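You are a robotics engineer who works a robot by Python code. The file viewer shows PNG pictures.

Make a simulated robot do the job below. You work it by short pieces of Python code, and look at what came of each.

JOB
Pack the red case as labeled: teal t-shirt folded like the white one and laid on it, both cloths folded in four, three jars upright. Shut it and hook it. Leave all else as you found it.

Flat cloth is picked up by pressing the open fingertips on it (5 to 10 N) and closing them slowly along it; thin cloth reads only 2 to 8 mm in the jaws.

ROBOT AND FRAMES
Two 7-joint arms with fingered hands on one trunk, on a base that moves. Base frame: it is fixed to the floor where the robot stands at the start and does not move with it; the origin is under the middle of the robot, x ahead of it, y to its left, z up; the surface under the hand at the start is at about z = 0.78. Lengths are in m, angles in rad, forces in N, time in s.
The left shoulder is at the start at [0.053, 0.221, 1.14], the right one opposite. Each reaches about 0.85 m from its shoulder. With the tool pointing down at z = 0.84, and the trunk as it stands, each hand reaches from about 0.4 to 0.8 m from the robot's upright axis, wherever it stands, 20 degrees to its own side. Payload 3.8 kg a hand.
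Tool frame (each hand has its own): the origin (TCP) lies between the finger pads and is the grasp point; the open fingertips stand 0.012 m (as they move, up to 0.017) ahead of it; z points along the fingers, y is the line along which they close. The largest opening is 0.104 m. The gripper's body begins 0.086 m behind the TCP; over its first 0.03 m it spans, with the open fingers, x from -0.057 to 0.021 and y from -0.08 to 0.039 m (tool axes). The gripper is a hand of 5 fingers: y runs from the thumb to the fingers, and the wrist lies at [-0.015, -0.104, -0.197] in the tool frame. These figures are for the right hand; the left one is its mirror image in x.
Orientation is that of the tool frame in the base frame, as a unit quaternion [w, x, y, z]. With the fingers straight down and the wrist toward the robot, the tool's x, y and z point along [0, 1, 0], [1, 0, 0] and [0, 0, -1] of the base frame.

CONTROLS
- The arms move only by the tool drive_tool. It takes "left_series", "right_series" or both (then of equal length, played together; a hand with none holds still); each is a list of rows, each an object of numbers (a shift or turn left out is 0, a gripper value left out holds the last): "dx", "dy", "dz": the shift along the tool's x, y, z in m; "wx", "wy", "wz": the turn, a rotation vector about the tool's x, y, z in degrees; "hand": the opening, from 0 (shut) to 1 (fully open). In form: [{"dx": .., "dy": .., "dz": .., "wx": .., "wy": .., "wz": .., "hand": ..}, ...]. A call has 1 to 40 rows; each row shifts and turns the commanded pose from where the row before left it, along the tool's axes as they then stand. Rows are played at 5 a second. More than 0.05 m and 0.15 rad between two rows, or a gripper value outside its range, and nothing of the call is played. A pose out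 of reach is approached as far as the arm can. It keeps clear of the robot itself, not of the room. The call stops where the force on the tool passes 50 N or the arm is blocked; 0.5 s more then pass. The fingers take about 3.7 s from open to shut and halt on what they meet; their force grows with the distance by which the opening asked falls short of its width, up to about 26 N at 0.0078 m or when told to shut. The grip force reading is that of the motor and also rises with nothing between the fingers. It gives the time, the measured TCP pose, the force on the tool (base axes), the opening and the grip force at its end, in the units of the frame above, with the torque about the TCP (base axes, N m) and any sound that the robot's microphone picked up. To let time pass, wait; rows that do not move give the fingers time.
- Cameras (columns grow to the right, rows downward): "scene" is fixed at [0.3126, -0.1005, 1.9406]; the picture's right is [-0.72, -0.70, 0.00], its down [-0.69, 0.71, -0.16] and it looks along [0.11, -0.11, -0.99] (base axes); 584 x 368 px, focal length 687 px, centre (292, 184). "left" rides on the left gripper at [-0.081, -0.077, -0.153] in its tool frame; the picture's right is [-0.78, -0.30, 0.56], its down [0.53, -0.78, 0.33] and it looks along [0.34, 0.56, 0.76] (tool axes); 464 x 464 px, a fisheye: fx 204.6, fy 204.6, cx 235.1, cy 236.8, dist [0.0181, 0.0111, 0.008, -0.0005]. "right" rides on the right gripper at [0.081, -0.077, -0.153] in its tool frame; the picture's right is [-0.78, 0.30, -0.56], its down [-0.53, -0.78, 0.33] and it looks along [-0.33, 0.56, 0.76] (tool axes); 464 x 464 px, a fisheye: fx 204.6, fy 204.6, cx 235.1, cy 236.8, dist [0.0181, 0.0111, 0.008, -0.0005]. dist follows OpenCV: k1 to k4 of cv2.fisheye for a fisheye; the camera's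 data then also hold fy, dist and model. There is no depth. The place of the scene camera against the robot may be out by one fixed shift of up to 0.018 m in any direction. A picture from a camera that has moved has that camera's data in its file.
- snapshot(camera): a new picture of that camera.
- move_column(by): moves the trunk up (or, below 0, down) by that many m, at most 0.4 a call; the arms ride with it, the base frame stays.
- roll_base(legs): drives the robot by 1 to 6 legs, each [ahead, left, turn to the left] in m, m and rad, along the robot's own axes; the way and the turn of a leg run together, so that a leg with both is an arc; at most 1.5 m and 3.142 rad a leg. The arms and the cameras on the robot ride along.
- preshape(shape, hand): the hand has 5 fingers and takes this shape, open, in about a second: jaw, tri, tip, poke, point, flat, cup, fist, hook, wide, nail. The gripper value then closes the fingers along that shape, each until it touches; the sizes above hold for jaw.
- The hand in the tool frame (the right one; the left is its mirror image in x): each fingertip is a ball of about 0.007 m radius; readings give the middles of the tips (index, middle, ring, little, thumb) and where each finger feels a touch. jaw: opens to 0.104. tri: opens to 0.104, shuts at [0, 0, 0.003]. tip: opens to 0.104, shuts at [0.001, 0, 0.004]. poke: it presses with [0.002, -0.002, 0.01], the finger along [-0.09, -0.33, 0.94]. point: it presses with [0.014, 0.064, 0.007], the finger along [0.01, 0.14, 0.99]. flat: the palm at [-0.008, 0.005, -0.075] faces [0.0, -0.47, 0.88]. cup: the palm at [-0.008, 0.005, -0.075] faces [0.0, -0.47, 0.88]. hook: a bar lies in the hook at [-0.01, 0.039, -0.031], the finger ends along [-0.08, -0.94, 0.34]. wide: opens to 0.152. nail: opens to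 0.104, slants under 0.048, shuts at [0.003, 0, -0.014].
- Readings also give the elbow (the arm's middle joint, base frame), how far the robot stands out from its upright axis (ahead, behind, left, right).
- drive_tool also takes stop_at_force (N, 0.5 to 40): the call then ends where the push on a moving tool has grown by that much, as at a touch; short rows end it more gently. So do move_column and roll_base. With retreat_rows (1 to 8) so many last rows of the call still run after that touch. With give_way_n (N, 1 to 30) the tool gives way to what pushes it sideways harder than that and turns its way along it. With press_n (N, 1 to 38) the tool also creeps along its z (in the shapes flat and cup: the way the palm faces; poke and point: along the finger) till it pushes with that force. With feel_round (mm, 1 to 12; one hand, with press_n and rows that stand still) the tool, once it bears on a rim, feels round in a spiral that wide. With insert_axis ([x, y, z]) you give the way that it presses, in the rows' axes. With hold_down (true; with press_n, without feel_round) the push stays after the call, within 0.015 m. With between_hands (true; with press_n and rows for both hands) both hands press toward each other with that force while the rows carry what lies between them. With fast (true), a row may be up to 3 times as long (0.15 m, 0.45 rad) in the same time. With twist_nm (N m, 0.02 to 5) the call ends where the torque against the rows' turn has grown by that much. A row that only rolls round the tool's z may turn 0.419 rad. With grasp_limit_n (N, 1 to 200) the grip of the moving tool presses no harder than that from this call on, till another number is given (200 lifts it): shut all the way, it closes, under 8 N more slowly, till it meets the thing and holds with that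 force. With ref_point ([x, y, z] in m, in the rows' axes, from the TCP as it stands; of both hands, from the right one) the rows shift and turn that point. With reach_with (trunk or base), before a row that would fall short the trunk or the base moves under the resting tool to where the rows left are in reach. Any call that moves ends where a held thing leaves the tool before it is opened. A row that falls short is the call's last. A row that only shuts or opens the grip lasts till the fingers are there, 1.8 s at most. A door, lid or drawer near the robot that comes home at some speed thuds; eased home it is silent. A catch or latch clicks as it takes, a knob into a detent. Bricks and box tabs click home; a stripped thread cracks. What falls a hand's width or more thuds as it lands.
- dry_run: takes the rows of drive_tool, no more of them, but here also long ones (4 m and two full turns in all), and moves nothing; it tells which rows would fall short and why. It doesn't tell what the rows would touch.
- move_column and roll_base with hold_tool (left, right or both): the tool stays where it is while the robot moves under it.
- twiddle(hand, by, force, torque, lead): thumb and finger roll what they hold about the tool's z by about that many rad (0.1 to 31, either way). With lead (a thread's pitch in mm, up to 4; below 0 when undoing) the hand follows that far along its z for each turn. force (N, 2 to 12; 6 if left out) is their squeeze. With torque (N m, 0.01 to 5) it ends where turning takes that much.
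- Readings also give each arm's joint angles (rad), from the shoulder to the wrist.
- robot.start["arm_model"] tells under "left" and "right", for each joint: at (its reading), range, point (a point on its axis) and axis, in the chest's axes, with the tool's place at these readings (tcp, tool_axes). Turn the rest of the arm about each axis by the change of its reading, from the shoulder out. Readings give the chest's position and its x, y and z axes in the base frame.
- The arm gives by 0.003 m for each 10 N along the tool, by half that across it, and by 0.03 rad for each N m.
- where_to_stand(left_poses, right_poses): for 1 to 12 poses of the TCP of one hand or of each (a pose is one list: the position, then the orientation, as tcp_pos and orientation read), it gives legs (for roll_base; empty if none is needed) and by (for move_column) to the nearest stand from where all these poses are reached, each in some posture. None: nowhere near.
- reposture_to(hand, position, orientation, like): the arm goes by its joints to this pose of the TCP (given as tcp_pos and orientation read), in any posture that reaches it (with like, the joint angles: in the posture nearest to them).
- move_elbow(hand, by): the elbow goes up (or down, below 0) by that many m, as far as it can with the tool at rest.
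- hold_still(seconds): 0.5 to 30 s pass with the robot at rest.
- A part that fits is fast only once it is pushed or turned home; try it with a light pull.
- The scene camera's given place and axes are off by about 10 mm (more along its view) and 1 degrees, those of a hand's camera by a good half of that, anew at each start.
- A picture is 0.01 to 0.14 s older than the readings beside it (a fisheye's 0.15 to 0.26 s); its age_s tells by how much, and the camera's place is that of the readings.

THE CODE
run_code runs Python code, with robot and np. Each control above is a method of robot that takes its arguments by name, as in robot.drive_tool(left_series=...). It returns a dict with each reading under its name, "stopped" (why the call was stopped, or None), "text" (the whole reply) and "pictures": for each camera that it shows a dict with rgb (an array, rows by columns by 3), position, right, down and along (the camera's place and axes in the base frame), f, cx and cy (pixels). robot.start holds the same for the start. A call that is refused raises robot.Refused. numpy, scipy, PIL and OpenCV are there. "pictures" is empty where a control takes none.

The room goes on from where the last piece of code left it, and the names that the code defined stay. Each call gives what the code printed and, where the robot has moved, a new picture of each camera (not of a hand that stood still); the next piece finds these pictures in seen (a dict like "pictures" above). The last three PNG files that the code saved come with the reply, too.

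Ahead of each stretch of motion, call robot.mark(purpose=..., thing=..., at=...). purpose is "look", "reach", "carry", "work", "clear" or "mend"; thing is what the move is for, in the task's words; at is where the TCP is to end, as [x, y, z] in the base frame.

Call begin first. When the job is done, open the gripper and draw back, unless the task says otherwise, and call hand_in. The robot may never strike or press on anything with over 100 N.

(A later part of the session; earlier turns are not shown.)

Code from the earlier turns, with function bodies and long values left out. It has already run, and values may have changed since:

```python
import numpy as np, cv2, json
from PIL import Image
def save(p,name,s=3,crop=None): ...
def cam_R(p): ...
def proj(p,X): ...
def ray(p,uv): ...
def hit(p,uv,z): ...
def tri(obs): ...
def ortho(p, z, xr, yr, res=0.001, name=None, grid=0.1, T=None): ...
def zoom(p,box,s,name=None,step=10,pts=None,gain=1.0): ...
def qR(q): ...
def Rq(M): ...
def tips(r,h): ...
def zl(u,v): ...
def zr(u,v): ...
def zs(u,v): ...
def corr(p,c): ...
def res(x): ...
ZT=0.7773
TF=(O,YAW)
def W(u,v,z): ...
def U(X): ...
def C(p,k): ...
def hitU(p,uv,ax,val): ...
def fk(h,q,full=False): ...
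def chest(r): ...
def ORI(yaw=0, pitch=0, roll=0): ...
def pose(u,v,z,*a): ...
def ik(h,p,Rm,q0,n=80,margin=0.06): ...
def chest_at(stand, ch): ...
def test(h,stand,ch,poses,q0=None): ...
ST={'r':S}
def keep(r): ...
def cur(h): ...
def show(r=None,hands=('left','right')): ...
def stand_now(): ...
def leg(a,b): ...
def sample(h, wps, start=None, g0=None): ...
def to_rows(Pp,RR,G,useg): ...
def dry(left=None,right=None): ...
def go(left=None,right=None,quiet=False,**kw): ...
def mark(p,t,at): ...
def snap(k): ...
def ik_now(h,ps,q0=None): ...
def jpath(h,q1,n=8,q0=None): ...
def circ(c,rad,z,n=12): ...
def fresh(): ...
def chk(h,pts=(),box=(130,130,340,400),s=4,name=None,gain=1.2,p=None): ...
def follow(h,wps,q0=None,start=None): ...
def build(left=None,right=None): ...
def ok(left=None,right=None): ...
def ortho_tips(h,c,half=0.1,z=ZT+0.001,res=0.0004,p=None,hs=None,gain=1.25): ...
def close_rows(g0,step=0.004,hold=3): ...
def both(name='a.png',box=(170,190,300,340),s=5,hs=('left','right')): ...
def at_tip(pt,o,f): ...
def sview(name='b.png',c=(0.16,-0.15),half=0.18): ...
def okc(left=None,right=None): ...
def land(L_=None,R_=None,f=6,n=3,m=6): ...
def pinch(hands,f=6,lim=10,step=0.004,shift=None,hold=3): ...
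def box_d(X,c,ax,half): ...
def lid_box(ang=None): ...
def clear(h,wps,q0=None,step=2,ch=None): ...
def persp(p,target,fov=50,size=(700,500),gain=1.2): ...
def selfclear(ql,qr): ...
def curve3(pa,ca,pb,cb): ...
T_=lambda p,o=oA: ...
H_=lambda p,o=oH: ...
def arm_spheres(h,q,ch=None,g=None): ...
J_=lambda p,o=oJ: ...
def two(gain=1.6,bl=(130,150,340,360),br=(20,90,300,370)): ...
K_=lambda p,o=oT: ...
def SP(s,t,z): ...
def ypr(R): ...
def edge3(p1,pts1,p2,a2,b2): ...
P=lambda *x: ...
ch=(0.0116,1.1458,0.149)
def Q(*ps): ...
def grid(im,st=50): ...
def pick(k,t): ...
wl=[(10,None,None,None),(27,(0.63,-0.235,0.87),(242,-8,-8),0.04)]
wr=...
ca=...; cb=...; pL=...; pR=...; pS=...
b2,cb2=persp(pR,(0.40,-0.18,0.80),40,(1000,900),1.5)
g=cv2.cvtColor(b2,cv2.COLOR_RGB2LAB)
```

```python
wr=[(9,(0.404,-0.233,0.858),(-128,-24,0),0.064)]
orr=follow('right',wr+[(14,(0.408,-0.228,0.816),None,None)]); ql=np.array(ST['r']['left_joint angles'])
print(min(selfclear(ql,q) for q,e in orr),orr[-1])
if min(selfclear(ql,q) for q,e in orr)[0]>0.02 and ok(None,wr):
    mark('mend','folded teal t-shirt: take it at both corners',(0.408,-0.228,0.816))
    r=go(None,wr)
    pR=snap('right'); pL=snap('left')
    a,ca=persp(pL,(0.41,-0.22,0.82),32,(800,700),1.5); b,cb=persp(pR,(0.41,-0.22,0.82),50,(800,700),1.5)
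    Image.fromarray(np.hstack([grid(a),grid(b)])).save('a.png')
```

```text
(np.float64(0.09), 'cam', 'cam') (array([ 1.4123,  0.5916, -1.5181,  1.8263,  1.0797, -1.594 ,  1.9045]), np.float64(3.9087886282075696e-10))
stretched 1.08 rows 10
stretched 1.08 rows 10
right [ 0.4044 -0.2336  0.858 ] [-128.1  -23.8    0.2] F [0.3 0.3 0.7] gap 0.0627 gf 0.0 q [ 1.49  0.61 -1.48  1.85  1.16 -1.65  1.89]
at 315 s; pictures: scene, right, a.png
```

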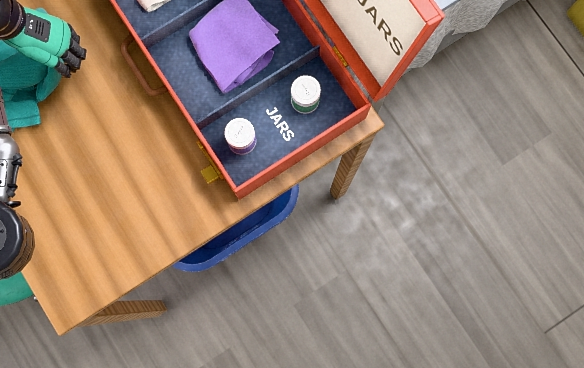

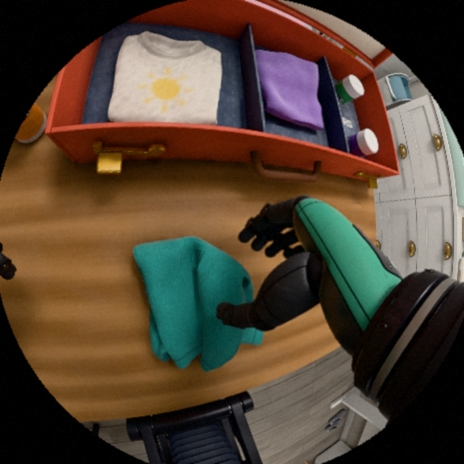

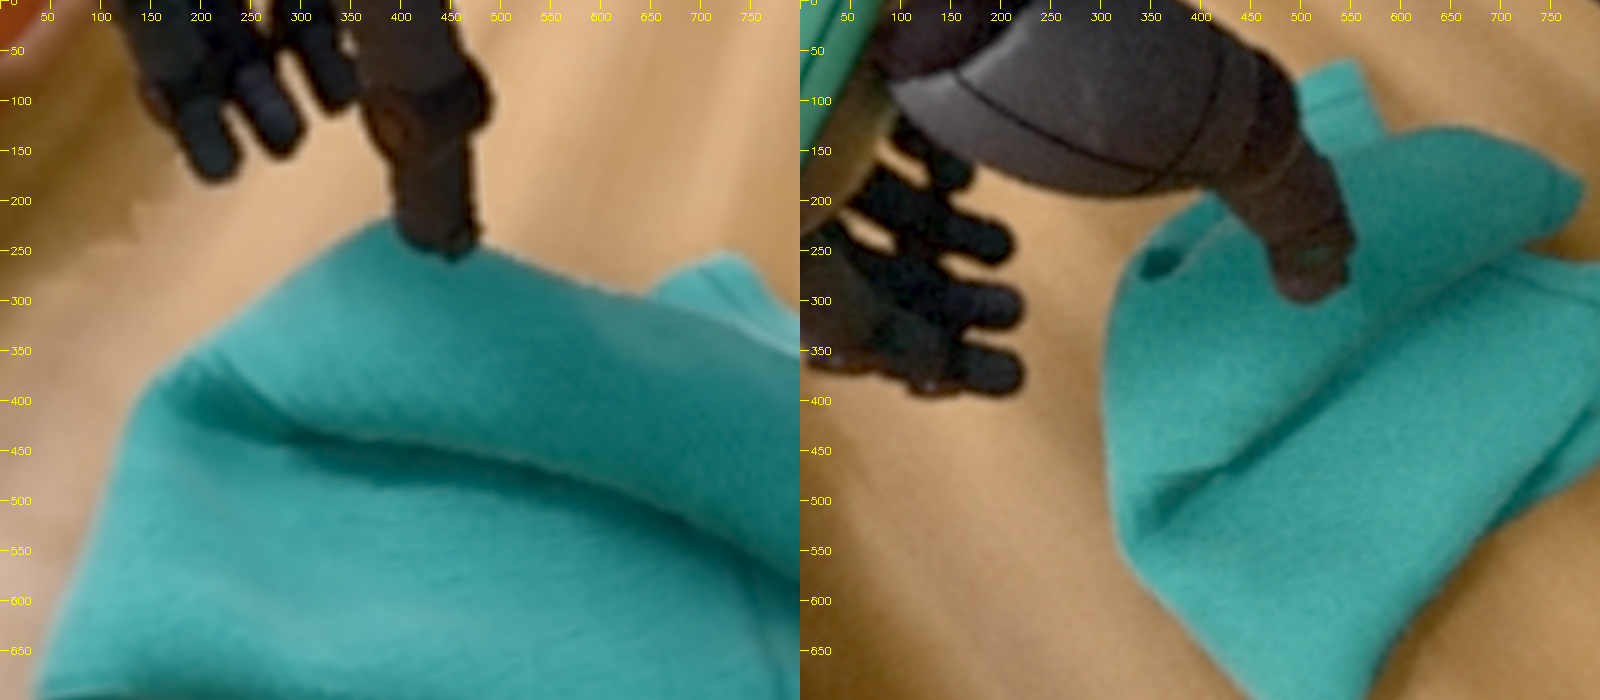

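```python
fresh()
p0=pick('right',312.2); _,cb0=persp(p0,(0.42,-0.18,0.80),58,(800,700),1.5)
for nm,a1,a2 in[('loop front',(250,258),(343,270)),('pinch dimple',(175,430),(345,515)),('tip',(655,350),(782,188))]:
    X,e=tri([(cb0,a1),(cb,a2)]); print(nm,U(X).round(3),e)
for t in tips(ST['r'],'right'): print(U(t).round(3))
```

```text
loop front [ 0.387 -0.22   0.834] [[1.4, 2.3], [-2.7, -1.7]]
pinch dimple [ 0.433 -0.258  0.814] [[-0.5, -0.8], [1.1, 0.7]]
tip [ 0.44  -0.093  0.804] [[3.2, 6.2], [-7.3, -3.6]]
[ 0.388 -0.265  0.839]
[ 0.374 -0.254  0.838]
[ 0.36  -0.245  0.841]
[ 0.345 -0.241  0.853]
[ 0.428 -0.204  0.871]
at 315 s; pictures: none, as the robot has not moved
```

```python
r=go(None,[(5,(0.405,-0.232,0.814),None,0.06),(15,(0.405,-0.232,0.813),None,0.0),(17,None,None,0.0)],grasp_limit_n=10)
print(r['right_fingertips'])
pR=snap('right'); pL=snap('left')
a,ca=persp(pL,(0.42,-0.2,0.81),40,(800,700),1.5); b,cb=persp(pR,(0.42,-0.21,0.81),65,(800,700),1.5)
Image.fromarray(np.hstack([grid(a),grid(b)])).save('a.png')
```

```text
right [ 0.4047 -0.2317  0.8127] [-127.9  -23.8    0.1] F [0.1 0.5 1. ] gap 0.0118 gf 10.1 q [ 1.42  0.6  -1.52  1.82  1.08 -1.58  1.9 ]
[[0.0061, 0.0116, 0.0045], [-0.011, 0.014, 0.0034], [-0.0278, 0.0107, 0.0002], [-0.0426, 0.0118, -0.0124], [0.0007, -0.0043, 0.0015]]
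at 320 s; pictures: scene, right, a.png
```

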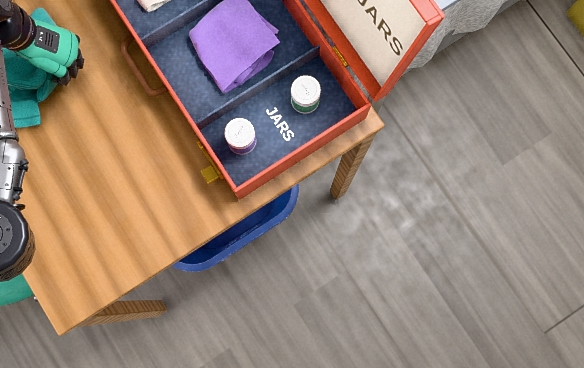

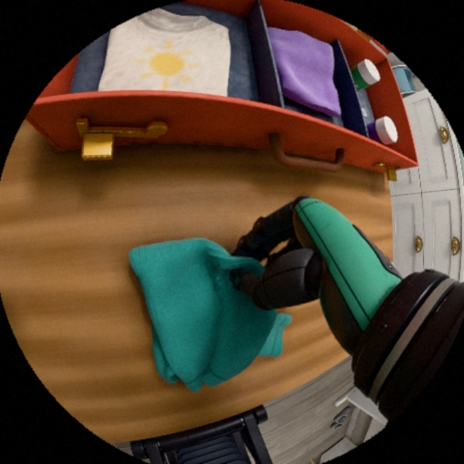

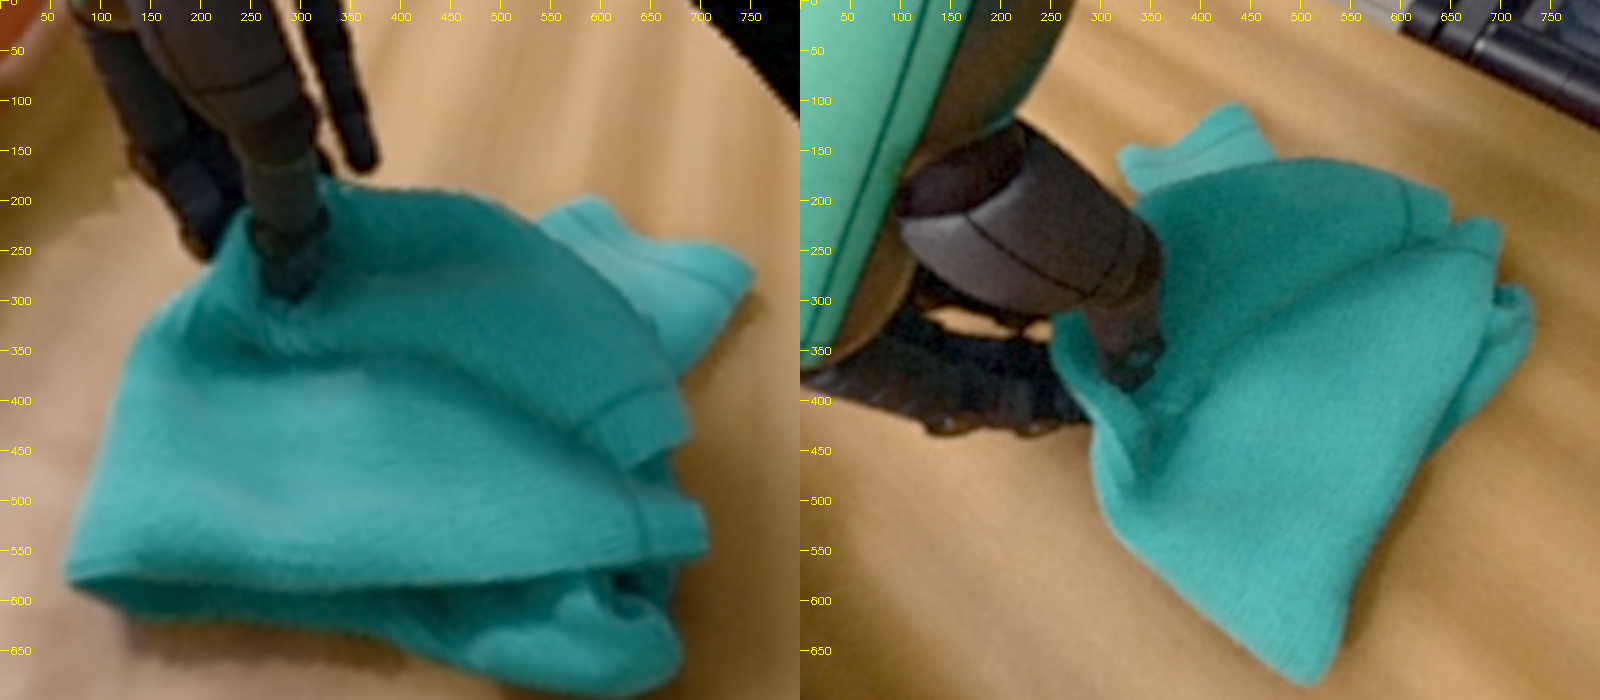

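```python
fresh()
wr=[(5,(0.396,-0.25,0.822),(-105,-22,5),None),(11,(0.386,-0.262,0.822),(-72,-18,16),None)]
wl=[(4,None,None,None),(14,(0.482,-0.256,0.842),(-106,-16,-14),0.045)]
ol=follow('left',wl+[(18,(0.478,-0.256,0.797),None,None)]); orr=follow('right',wr)
cl=[selfclear(ol[i][0],orr[min(i,len(orr)-1)][0]) for i in range(len(ol))]; print(cl[::2])
clear('left',wl+[(18,(0.478,-0.256,0.797),None,None)],step=6); clear('right',wr,step=11)
print(ok(wl,wr))
```

```text
[(np.float64(0.105), 'finger', 'cam'), (np.float64(0.108), 'finger', 'cam'), (np.float64(0.117), 'finger', 'cam'), (np.float64(0.104), 'cam', 'cam'), (np.float64(0.076), 'cam', 'cam'), (np.float64(0.042), 'cam', 'cam'), (np.float64(0.005), 'cam', 'cam'), (np.float64(-0.015), 'cam', 'cam'), (np.float64(-0.021), 'cam', 'cam'), (np.float64(-0.013), 'cam', 'cam')]
0 [ 1.28  1.15 -1.28  2.07  1.26 -1.05  0.49] err 0.000 lid 0.319 finger case 0.086 finger
6 [ 1.29  1.1  -1.28  2.06  1.23 -1.07  0.55] err 0.000 lid 0.314 finger case 0.077 finger
12 [ 1.32  0.7  -1.33  1.85  1.12 -1.22  0.93] err 0.000 lid 0.293 finger case 0.033 finger
18 [ 1.25  0.62 -1.39  1.75  1.03 -1.14  0.97] err 0.000 lid 0.294 finger case 0.030 finger
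0 [ 1.42  0.6  -1.53  1.82  1.08 -1.58  1.9 ] err 0.000 lid 0.336 finger case 0.076 finger
11 [ 1.39  0.81 -1.48  1.78  1.28 -1.06  0.81] err 0.000 lid 0.292 finger case 0.033 finger
True
at 320 s; pictures: scene
```

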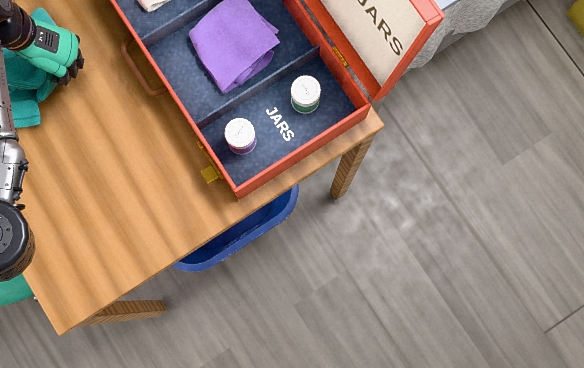

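```python
def pair(pl,pr):
    ql_,el=ik_now('left',pl,np.array([1.25,0.62,-1.39,1.75,1.03,-1.14,0.97])); qr_,er=ik_now('right',pr,np.array([1.39,0.81,-1.48,1.78,1.28,-1.06,0.81]))
    lb=lid_box(); out=[selfclear(ql_,qr_),round(el,3),round(er,3),ql_.round(2),qr_.round(2)]
    return out
for rl,rr,pl_,pr_ in[(-14,36,-16,-18),(-20,34,-16,-10),(-26,28,-16,-18),(-18,30,-20,5)]:
    print(rl,rr,pair((0.478,-0.256,0.797,-102,pl_,rl),(0.386,-0.258,0.828,-76,pr_,rr)))
for ps in[(-0.26,1.0,-10,26,78),(-0.555,0.97,25,24,78),(-0.555,0.97,15,26,82),(-0.43,0.85,0,26,78)]:
    print(ps,pair((0.511,ps[0],ps[1],-180+ps[4],ps[2],-ps[3]),(0.417,ps[0],ps[1],-ps[4],ps[2],ps[3])))
```

```text
-14 36 [(np.float64(0.042), 'cam', 'cam'), np.float64(0.0), np.float64(0.0), array([ 1.24,  0.62, -1.39,  1.77,  0.99, -1.16,  1.06]), array([ 1.24,  0.94, -1.38,  1.79,  1.49, -0.83,  0.8 ])]
-20 34 [(np.float64(0.054), 'cam', 'cam'), np.float64(0.0), np.float64(0.0), array([ 1.2 ,  0.66, -1.35,  1.77,  1.03, -1.07,  1.05]), array([ 1.22,  1.  , -1.39,  1.89,  1.34, -0.72,  0.85])]
-26 28 [(np.float64(0.049), 'cam', 'cam'), np.float64(0.0), np.float64(0.0), array([ 1.15,  0.7 , -1.32,  1.77,  1.08, -0.99,  1.04]), array([ 1.31,  0.9 , -1.41,  1.81,  1.38, -0.93,  0.86])]
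-18 30 [(np.float64(0.061), 'finger', 'finger'), np.float64(0.0), np.float64(0.0), array([ 1.23,  0.61, -1.36,  1.71,  1.1 , -1.15,  1.02]), array([ 1.15,  1.08, -1.41,  2.03,  0.89, -0.53,  1.06])]
(-0.26, 1.0, -10, 26, 78) [(np.float64(0.048), 'cam', 'cam'), np.float64(0.0), np.float64(0.0), array([ 1.44,  0.84, -1.11,  1.97,  1.35, -1.26,  1.05]), array([ 1.58,  0.89, -1.27,  1.98,  1.42, -1.17,  1.07])]
(-0.555, 0.97, 25, 24, 78) [(np.float64(0.053), 'finger', 'finger'), np.float64(0.0), np.float64(0.0), array([ 1.43,  0.32, -1.11,  0.85,  1.37, -0.51,  0.14]), array([ 1.47,  0.35, -1.21,  0.86,  1.44, -0.48,  0.17])]
(-0.555, 0.97, 15, 26, 82) [(np.float64(0.054), 'finger', 'finger'), np.float64(0.0), np.float64(0.0), array([ 1.5 ,  0.23, -1.08,  0.69,  1.34, -0.69,  0.23]), array([ 1.53,  0.26, -1.2 ,  0.71,  1.44, -0.65,  0.25])]
(-0.43, 0.85, 0, 26, 78) [(np.float64(0.052), 'finger', 'finger'), np.float64(0.0), np.float64(0.0), array([ 1.28,  0.52, -1.22,  1.24,  1.26, -0.79,  0.56]), array([ 1.36,  0.55, -1.35,  1.24,  1.34, -0.73,  0.59])]
at 320 s; pictures: none, as the robot has not moved
```

```python
wr=[(5,(0.396,-0.247,0.826),(-105,-20,14),None),(12,(0.386,-0.257,0.83),(-78,-14,36),None)]
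wl=[(4,None,None,None),(15,(0.483,-0.254,0.838),(-102,-18,-18),0.048)]
ol=follow('left',wl+[(18,(0.478,-0.256,0.802),None,None)]); orr=follow('right',wr)
cl=[selfclear(ol[i][0],orr[min(i,len(orr)-1)][0]) for i in range(len(ol))]; print(min(cl))
if min(cl)[0]>0.03 and ok(wl,wr):
    r=go(wl,wr)
    pR=snap('right'); pL=snap('left')
    a,ca=persp(pL,(0.45,-0.22,0.80),65,(800,700),1.6); b,cb=persp(pR,(0.45,-0.22,0.80),65,(800,700),1.6)
    Image.fromarray(np.hstack([grid(a),grid(b)])).save('a.png')
    Image.fromarray(np.hstack([ortho_tips(h,(0.44,-0.2),0.12,z=0.802,p=p,hs=['left','right'],gain=1.5) for h,p in(('left',pL),('right',pR))])).save('b.png')
```

```text
(np.float64(0.047), 'cam', 'cam')
left [ 0.4825 -0.2541  0.8379] [-102.   -18.1  -18.2] F [ 0.8  0.8 -1.1] gap 0.0462 gf 0.1 q [ 1.28  0.66 -1.33  1.8   1.12 -1.19  1.05]
right [ 0.386  -0.2573  0.8292] [-78.3 -14.2  36.1] F [ 0.1 -0.1  0.8] gap 0.0098 gf 10.3 q [ 1.25  0.99 -1.41  1.86  1.4  -0.74  0.89]
at 323 s; pictures: scene, right, left, a.png, b.png
```

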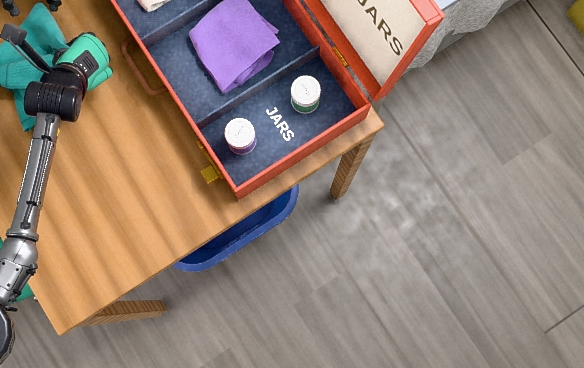

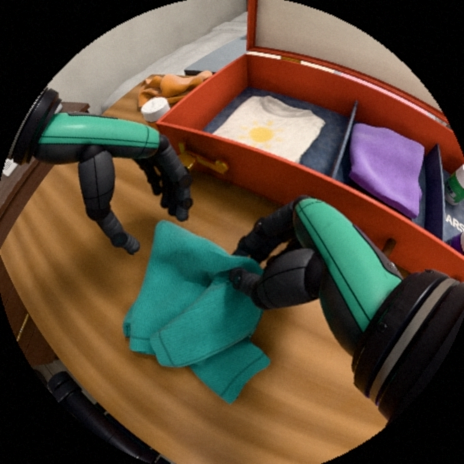

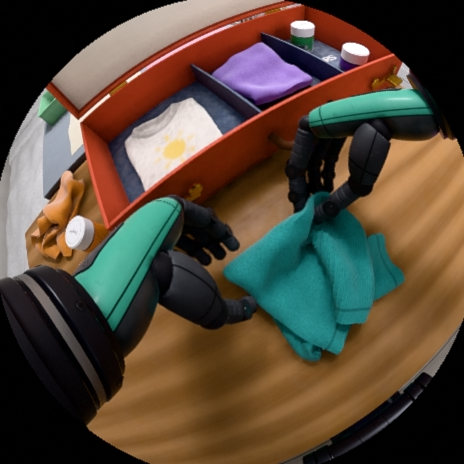

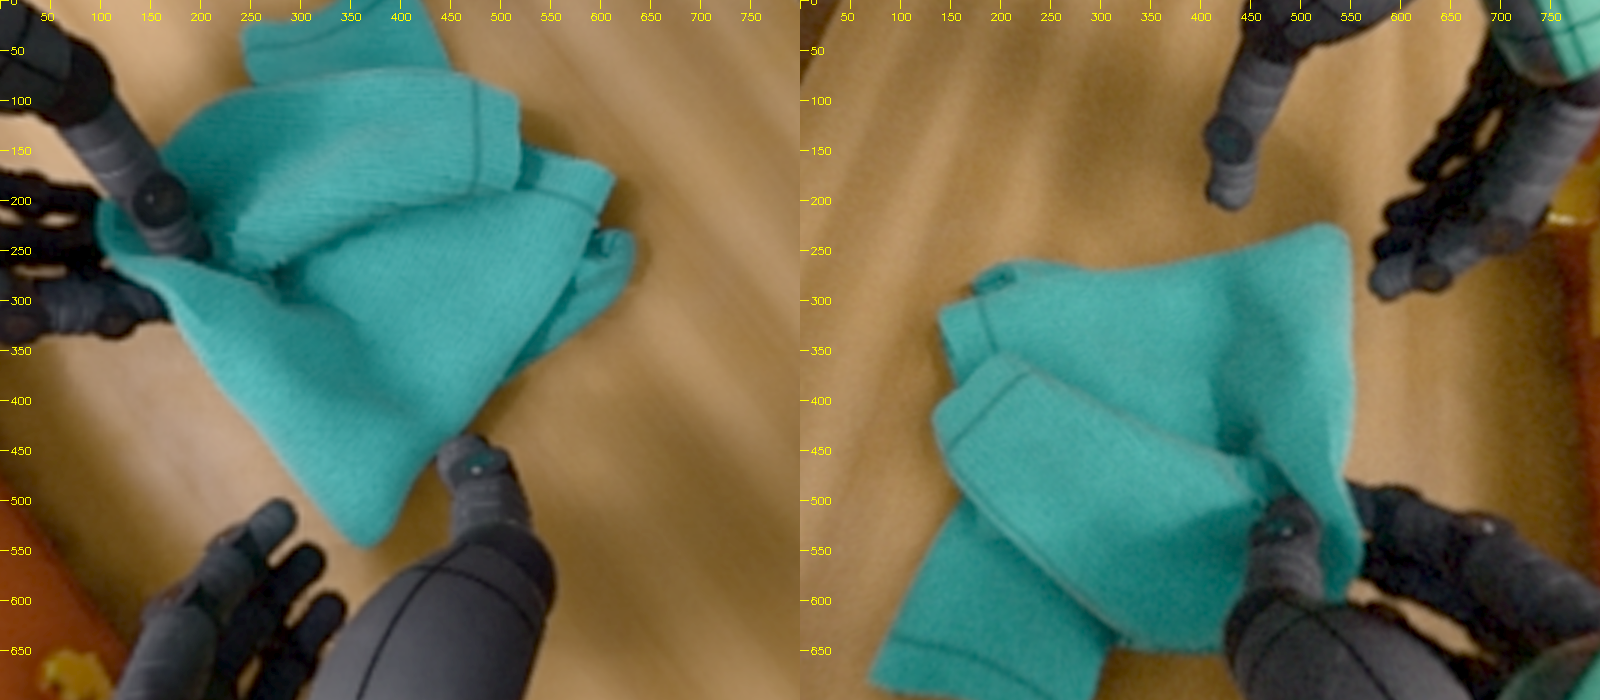

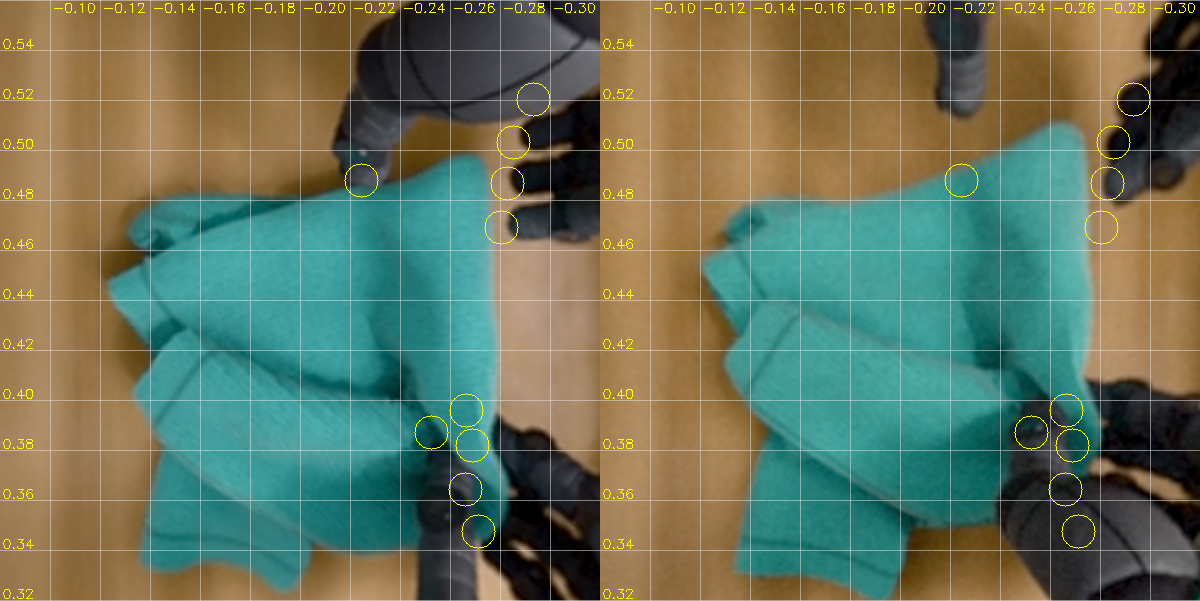

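```python
fresh()
X,e=tri([(ca,(362,545)),(cb,(530,225))]); print(U(X).round(3),e)
X,e=tri([(ca,(605,175)),(cb,(140,312))]); print('hem near',U(X).round(3),e)
X,e=tri([(ca,(245,30)),(cb,(305,700))]); print('cuff',U(X).round(3),e)
p0=pick('left',319.5); _,ca0=persp(p0,(0.42,-0.2,0.81),40,(800,700),1.5)
print(U(pL['position']),U(pR['position']))
for z in(0.80,0.81,0.82): print(z,hitU(ca,(362,545),2,z).round(3),hitU(ca,(280,440),2,z).round(3),hitU(cb,(530,225),2,z).round(3))
```

```text
[ 0.491 -0.264  0.828] [[5.6, -5.2], [6.5, -0.5]]
hem near [ 0.446 -0.131  0.819] [[2.8, -2.6], [3.5, 0.7]]
cuff [ 0.336 -0.202  0.821] [[-11.9, 9.0], [-17.8, -3.2]]
[ 0.4595 -0.2272  1.0213] [ 0.3583 -0.2305  1.0133]
0.8 [ 0.496 -0.272  0.8  ] [ 0.45  -0.273  0.8  ] [ 0.511 -0.266  0.8  ]
0.81 [ 0.494 -0.27   0.81 ] [ 0.45  -0.271  0.81 ] [ 0.504 -0.264  0.81 ]
0.82 [ 0.493 -0.268  0.82 ] [ 0.451 -0.268  0.82 ] [ 0.497 -0.263  0.82 ]
at 323 s; pictures: none, as the robot has not moved
```

```python
wl=[(5,(0.468,-0.253,0.806),(-100,-20,-18),0.048),(14,(0.468,-0.254,0.807),None,0.0),(16,None,None,0.0)]
ol=follow('left',wl); qr=np.array(ST['r']['right_joint angles']); print(min(selfclear(q,qr) for q,e in ol))
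r=go(wl,None,grasp_limit_n=10); print(r['left_fingertips'])
pR=snap('right'); pL=snap('left')
a,ca=persp(pL,(0.44,-0.22,0.80),70,(800,700),1.6); b,cb=persp(pR,(0.44,-0.22,0.80),65,(800,700),1.6)
Image.fromarray(np.hstack([grid(a),grid(b)])).save('a.png')
```

```text
(np.float64(0.034), 'cam', 'cam')
left [ 0.4686 -0.2541  0.8072] [-99.8 -20.  -17.9] F [ 0.7  0.9 -0.9] gap 0.0137 gf 9.9 q [ 1.24  0.6  -1.36  1.73  1.08 -1.18  1.09]
[[-0.0057, 0.0122, 0.0043], [0.0108, 0.0138, 0.0028], [0.0271, 0.0107, 0.0], [0.0421, 0.0107, -0.0121], [-0.0009, -0.0086, 0.0014]]
at 329 s; pictures: scene, left, a.png
```

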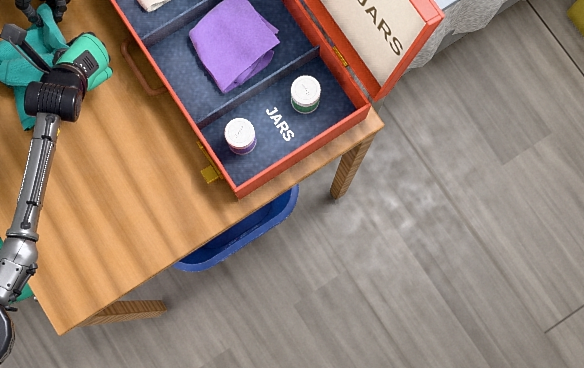

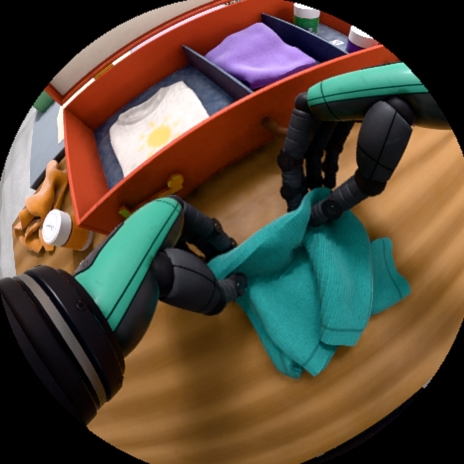

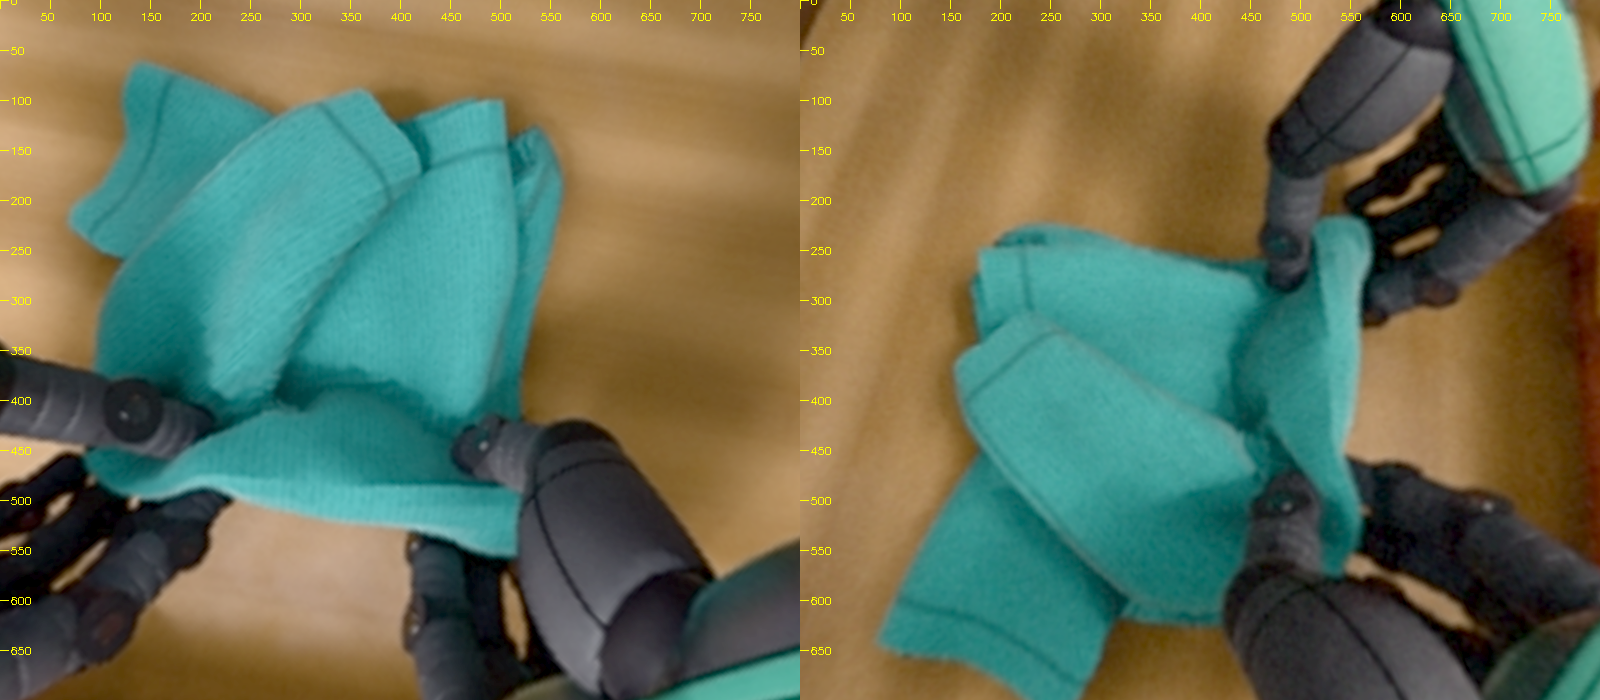

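```python
fresh()
wl=[(4,(0.472,-0.25,0.845),(-100,-18,-19),None),(14,(0.476,-0.225,1.0),(-99,-12,-21),None)]
wr=[(4,(0.385,-0.252,0.852),(-79,-14,33),None),(14,(0.383,-0.225,1.0),(-81,-12,29),None)]
ol=follow('left',wl); orr=follow('right',wr); print(min(selfclear(a[0],b[0]) for a,b in zip(ol,orr)))
if ok(wl,wr):
    mark('carry','folded teal t-shirt',(0.464,-0.43,0.85))
    r=go(wl,wr)
    pR=snap('right'); pL=snap('left'); pS=snap('scene')
    a,ca=persp(pL,(0.43,-0.215,0.93),65,(800,700),1.7); b,cb=persp(pR,(0.43,-0.215,0.93),65,(800,700),1.7)
    Image.fromarray(np.hstack([grid(a),grid(b)])).save('a.png')
```

```text
(np.float64(0.031), 'cam', 'cam')
left [ 0.4759 -0.2249  1.0003] [-99.3 -12.2 -21.1] F [ 0.1  0.7 -1.2] gap 0.0076 gf 10.2 q [ 1.48  0.73 -1.15  2.05  1.27 -1.4   1.25]
right [ 0.3828 -0.2246  1.0001] [-80.8 -11.9  29.1] F [1.5 0.4 0.6] gap 0.0098 gf 10.4 q [ 1.56  1.08 -1.27  2.13  1.49 -1.13  1.12]
at 332 s; pictures: scene, right, left, a.png
```

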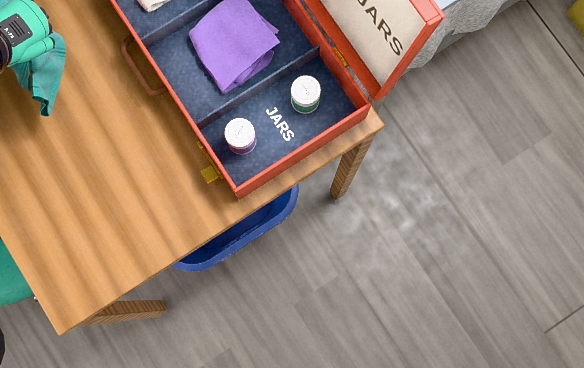

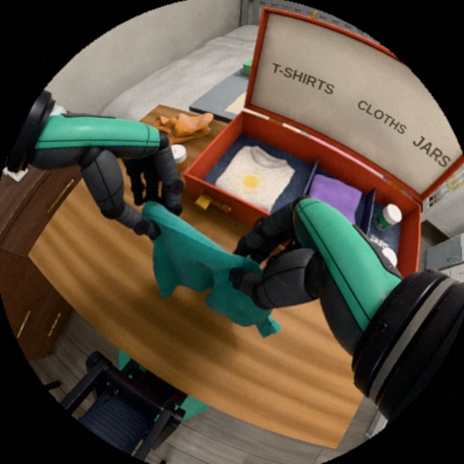

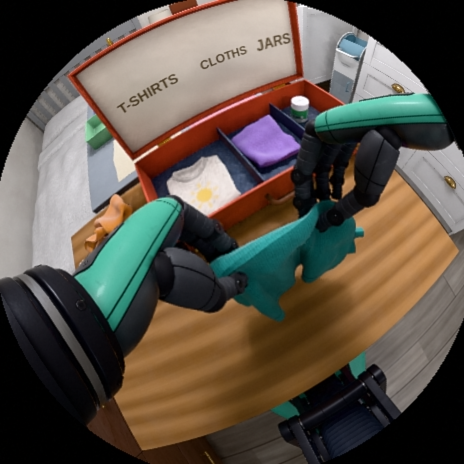

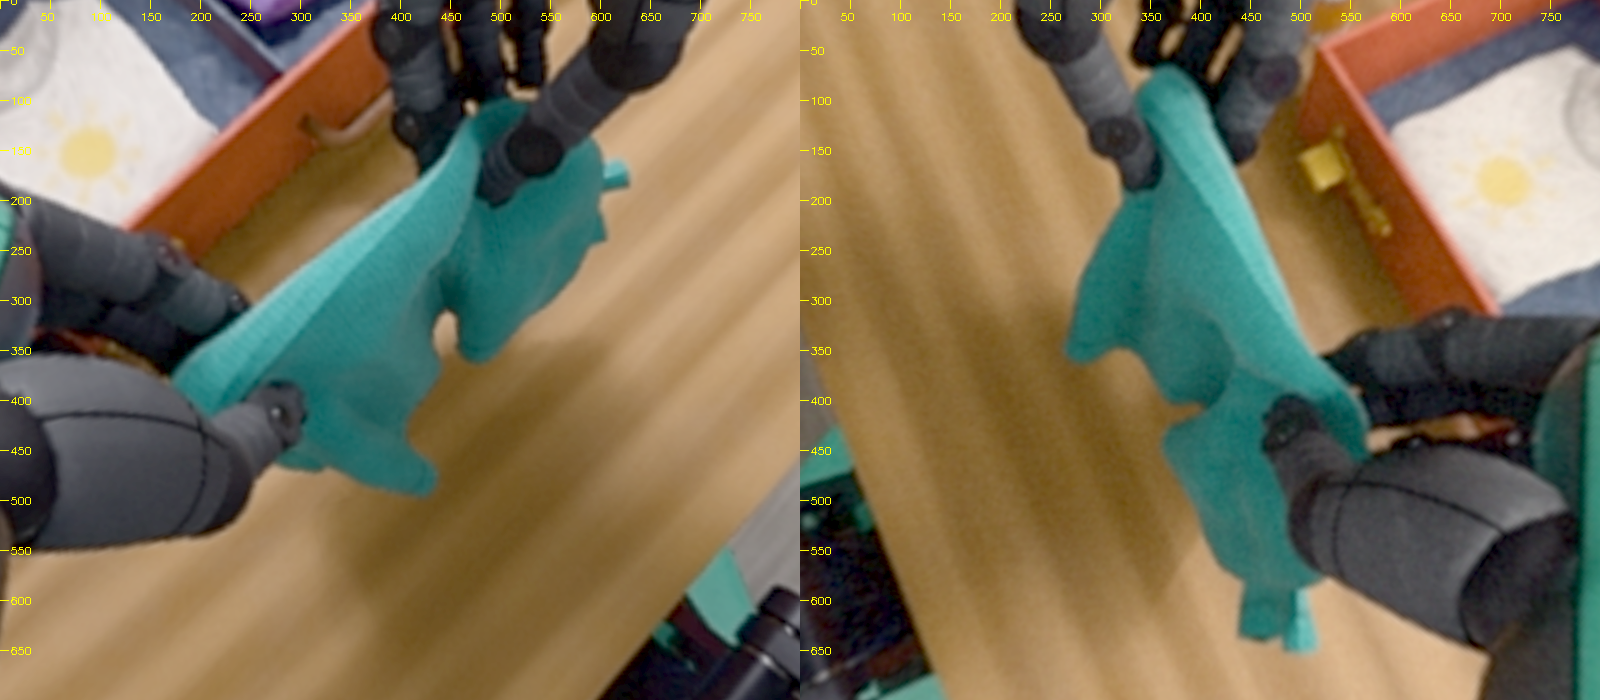

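```python
fresh()
for nm,p1,p2 in [('hem near',(432,490),(272,355)),('near inner',(440,365),(385,400)),('notch',(445,312),(400,408)),('far inner',(475,360),(365,440)),('far corner',(605,238),(440,635)),('cuff',(627,178),(505,650))]:
    X,e=tri([(ca,p1),(cb,p2)]); print(nm,U(X).round(3),e)
def enh(im):
    g=cv2.cvtColor(np.ascontiguousarray(im),cv2.COLOR_RGB2LAB); g[...,0]=cv2.createCLAHE(3.0,(4,4)).apply(g[...,0]); return cv2.cvtColor(g,cv2.COLOR_LAB2RGB)
Image.fromarray(np.hstack([enh(zoom(pS,(0,10,90,130),7,None,10,None,1.1)),enh(zoom(pR,(140,220,290,340),7,None,10,None,1.4))])).save('a.png')
Image.fromarray(enh(zoom(pL,(225,190,375,330),7,None,10,None,1.4))).save('b.png')
print(U(pS['position']),hitU(pS,(45,115),2,0.85),hitU(pS,(65,45),2,0.98),hitU(pS,(25,100),2,0.85))
```

```text
hem near [ 0.461 -0.165  0.904] [[0.5, 0.5], [0.6, -0.3]]
near inner [ 0.418 -0.201  0.902] [[-0.3, -0.2], [-0.3, 0.2]]
notch [ 0.408 -0.207  0.941] [[8.9, 6.5], [8.9, -6.6]]
far inner [ 0.406 -0.188  0.907] [[5.5, 4.1], [5.7, -3.9]]
far corner [ 0.322 -0.182  0.906] [[10.8, 6.3], [10.6, -9.2]]
cuff [ 0.311 -0.197  0.934] [[1.6, 1.3], [2.0, -1.3]]
[-0.163  -0.3519  1.9275] [ 0.3056 -0.1771  0.85  ] [ 0.3241 -0.2747  0.98  ] [ 0.3454 -0.1625  0.85  ]
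at 332 s; pictures: a.png, b.png
```

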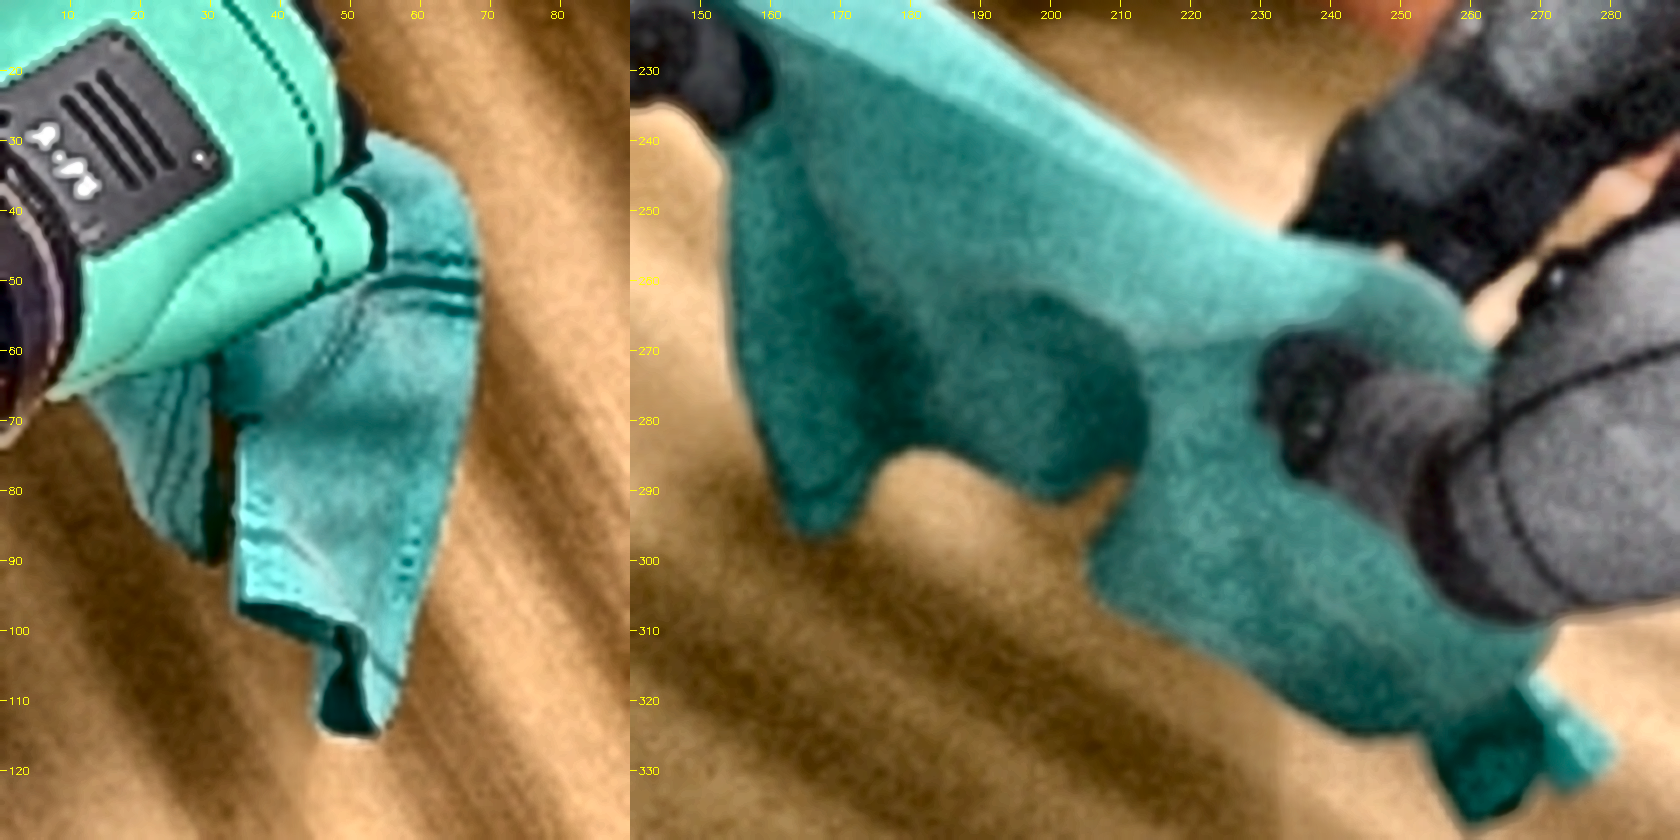

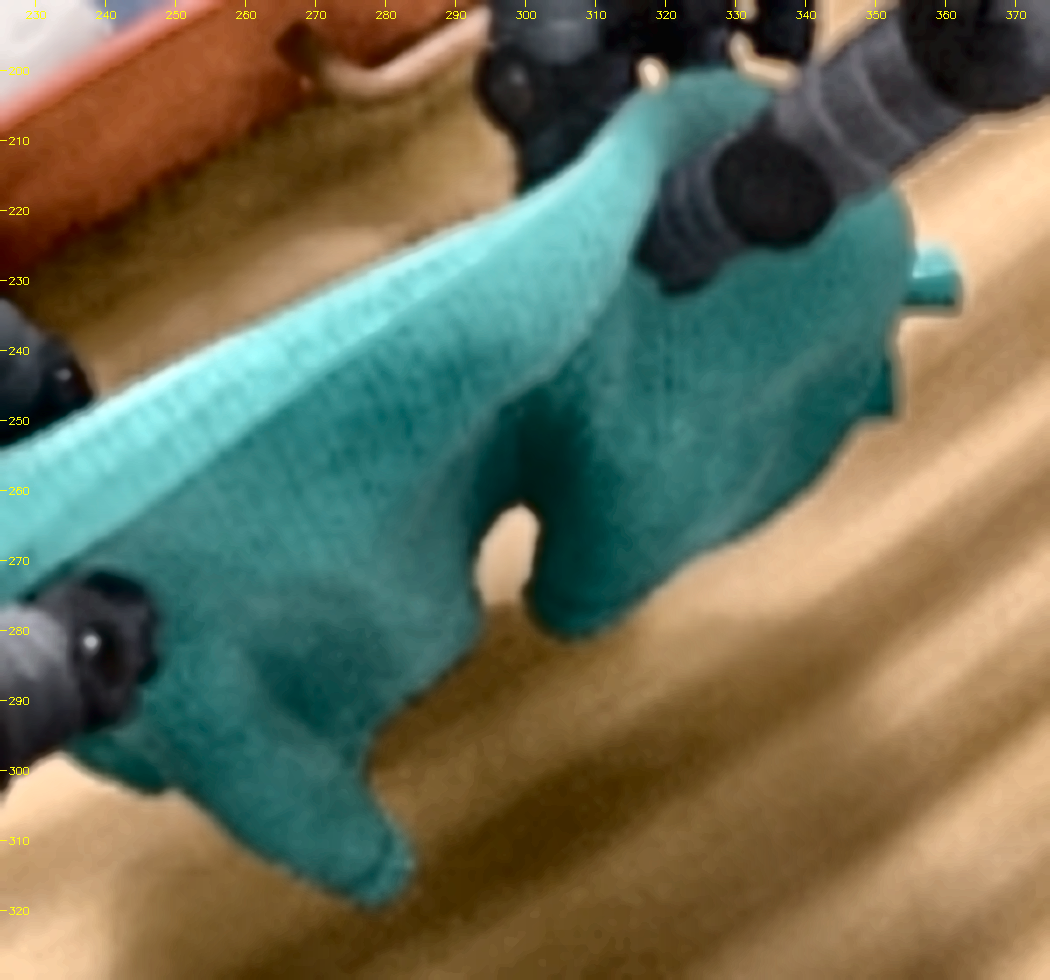

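```python
st=(0.71,0.335,-90)
ql=np.array(ST['r']['left_joint angles']); qr=np.array(ST['r']['right_joint angles'])
test('left',st,ch,[(0.815,-0.045,0.95,-99,-15,-21),(0.815,-0.18,0.81,-99,-20,-21)],ql)
test('right',st,ch,[(0.722,-0.045,0.95,-81,-15,29),(0.722,-0.18,0.81,-81,-20,29)],qr)
for h,ps in[('right',(0.66,-0.33,0.80,0,20,0)),('right',(0.75,-0.33,0.80,0,-25,0)),('right',(0.66,-0.33,0.80,-90,0,0)),('left',(0.81,-0.33,0.80,-90,0,0)),('left',(0.81,-0.33,0.80,180,20,0))]:
    test(h,st,ch,[ps],ql if h=='left' else qr)
print(leg(stand_now(),st))
```

```text
l (0.815, -0.045, 0.95, -99, -15, -21) err 0.000 [ 1.31  1.18 -1.11  2.37  1.34 -1.26  1.17] elb [1.19 0.15 1.1 ]
l (0.815, -0.18, 0.81, -99, -20, -21) err 0.000 [ 1.2   0.81 -1.26  1.68  1.26 -1.09  0.83] elb [1.12 0.09 1.04]
r (0.722, -0.045, 0.95, -81, -15, 29) err 0.000 [ 1.52  0.86 -1.39  2.29  1.2  -1.16  1.54] elb [0.29 0.07 1.1 ]
r (0.722, -0.18, 0.81, -81, -20, 29) err 0.000 [ 1.35  0.6  -1.5   1.59  1.28 -0.92  1.09] elb [0.35 0.04 1.05]
r (0.66, -0.33, 0.8, 0, 20, 0) err 0.030 [ 1.31  0.1  -0.77  0.29  1.76 -1.32 -1.69] elb [0.48 0.01 1.04]
r (0.75, -0.33, 0.8, 0, -25, 0) err 0.055 [ 1.51 -0.32 -1.37  0.1   1.48 -1.24 -1.2 ] elb [0.61 0.02 1.09]
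r (0.66, -0.33, 0.8, -90, 0, 0) err 0.000 [ 1.45  0.33 -1.57  1.16  0.8  -1.    1.06] elb [0.42 0.01 1.06]
l (0.81, -0.33, 0.8, -90, 0, 0) err 0.000 [ 1.35  0.45 -1.42  1.24  0.74 -1.02  0.95] elb [1.03 0.03 1.04]
l (0.81, -0.33, 0.8, 180, 20, 0) err 0.033 [ 1.31  0.17 -0.74  0.3   1.75 -1.39 -1.73] elb [0.96 0.01 1.04]
[-0.10868385007725273, 0.2492281695968132, -0.0034718247901990022]
at 332 s; pictures: none, as the robot has not moved
```

```python
st=(0.70,0.287,-90)
test('left',st,ch,[(0.80,-0.05,0.95,-99,-30,-21),(0.80,-0.18,0.81,-99,-25,-21)],ql)
test('right',st,ch,[(0.707,-0.05,0.95,-81,-30,29),(0.707,-0.18,0.81,-81,-25,29)],qr)
for h,ps in[('right',(0.64,-0.33,0.80,0,20,0)),('right',(0.73,-0.33,0.80,0,-25,0)),('right',(0.73,-0.33,0.80,-30,-15,0)),('left',(0.63,-0.31,0.81,180,-32,0)),('left',(0.72,-0.31,0.81,180,35,0)),('left',(0.60,-0.12,0.79,180,0,0)),('right',(0.60,-0.12,0.79,0,0,0)),('right',(0.72,-0.12,0.82,0,-20,0))]:
    test(h,st,ch,[ps],np.array([1.4,0.4,-1.4,1.2,1.6,-1.2,-0.8]))
```

```text
l (0.8, -0.05, 0.95, -99, -30, -21) err 0.000 [ 1.34  1.1  -1.11  2.33  1.55 -1.44  1.23] elb [1.17 0.09 1.09]
l (0.8, -0.18, 0.81, -99, -25, -21) err 0.000 [ 1.18  0.87 -1.27  1.81  1.27 -1.16  0.92] elb [1.13 0.05 1.04]
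r (0.707, -0.05, 0.95, -81, -30, 29) err 0.000 [ 1.53  0.84 -1.37  2.26  1.47 -1.26  1.54] elb [0.28 0.02 1.11]
r (0.707, -0.18, 0.81, -81, -25, 29) err 0.000 [ 1.34  0.66 -1.5   1.74  1.29 -0.98  1.18] elb [0.32 0.01 1.05]
r (0.64, -0.33, 0.8, 0, 20, 0) err 0.000 [ 1.19  0.23 -0.79  0.57  1.78 -1.34 -1.57] elb [ 0.43 -0.02  1.01]
r (0.73, -0.33, 0.8, 0, -25, 0) err 0.013 [ 1.49 -0.29 -1.3   0.19  1.39 -1.3  -1.14] elb [ 0.59 -0.03  1.09]
r (0.73, -0.33, 0.8, -30, -15, 0) err 0.000 [ 1.45  0.04 -1.43  0.72  1.45 -1.09 -0.42] elb [ 0.5  -0.05  1.07]
l (0.63, -0.31, 0.81, 180, -32, 0) err 0.040 [ 1.51 -0.34 -1.39  0.2   1.34 -1.34 -0.99] elb [ 0.8  -0.02  1.09]
l (0.72, -0.31, 0.81, 180, 35, 0) err 0.000 [ 1.11  0.27 -0.89  0.66  2.14 -1.27 -1.68] elb [ 0.98 -0.01  0.99]
l (0.6, -0.12, 0.79, 180, 0, 0) err 0.000 [ 1.25  0.41 -1.48  1.69  1.36 -0.91 -0.38] elb [ 1.01 -0.01  1.02]
r (0.6, -0.12, 0.79, 0, 0, 0) err 0.000 [ 1.14  0.99 -1.35  1.93  1.64 -0.94 -0.81] elb [0.25 0.08 1.04]
r (0.72, -0.12, 0.82, 0, -20, 0) err 0.000 [ 1.43  0.45 -1.54  1.78  1.37 -1.24 -0.26] elb [ 0.38 -0.03  1.06]
at 332 s; pictures: none, as the robot has not moved
```

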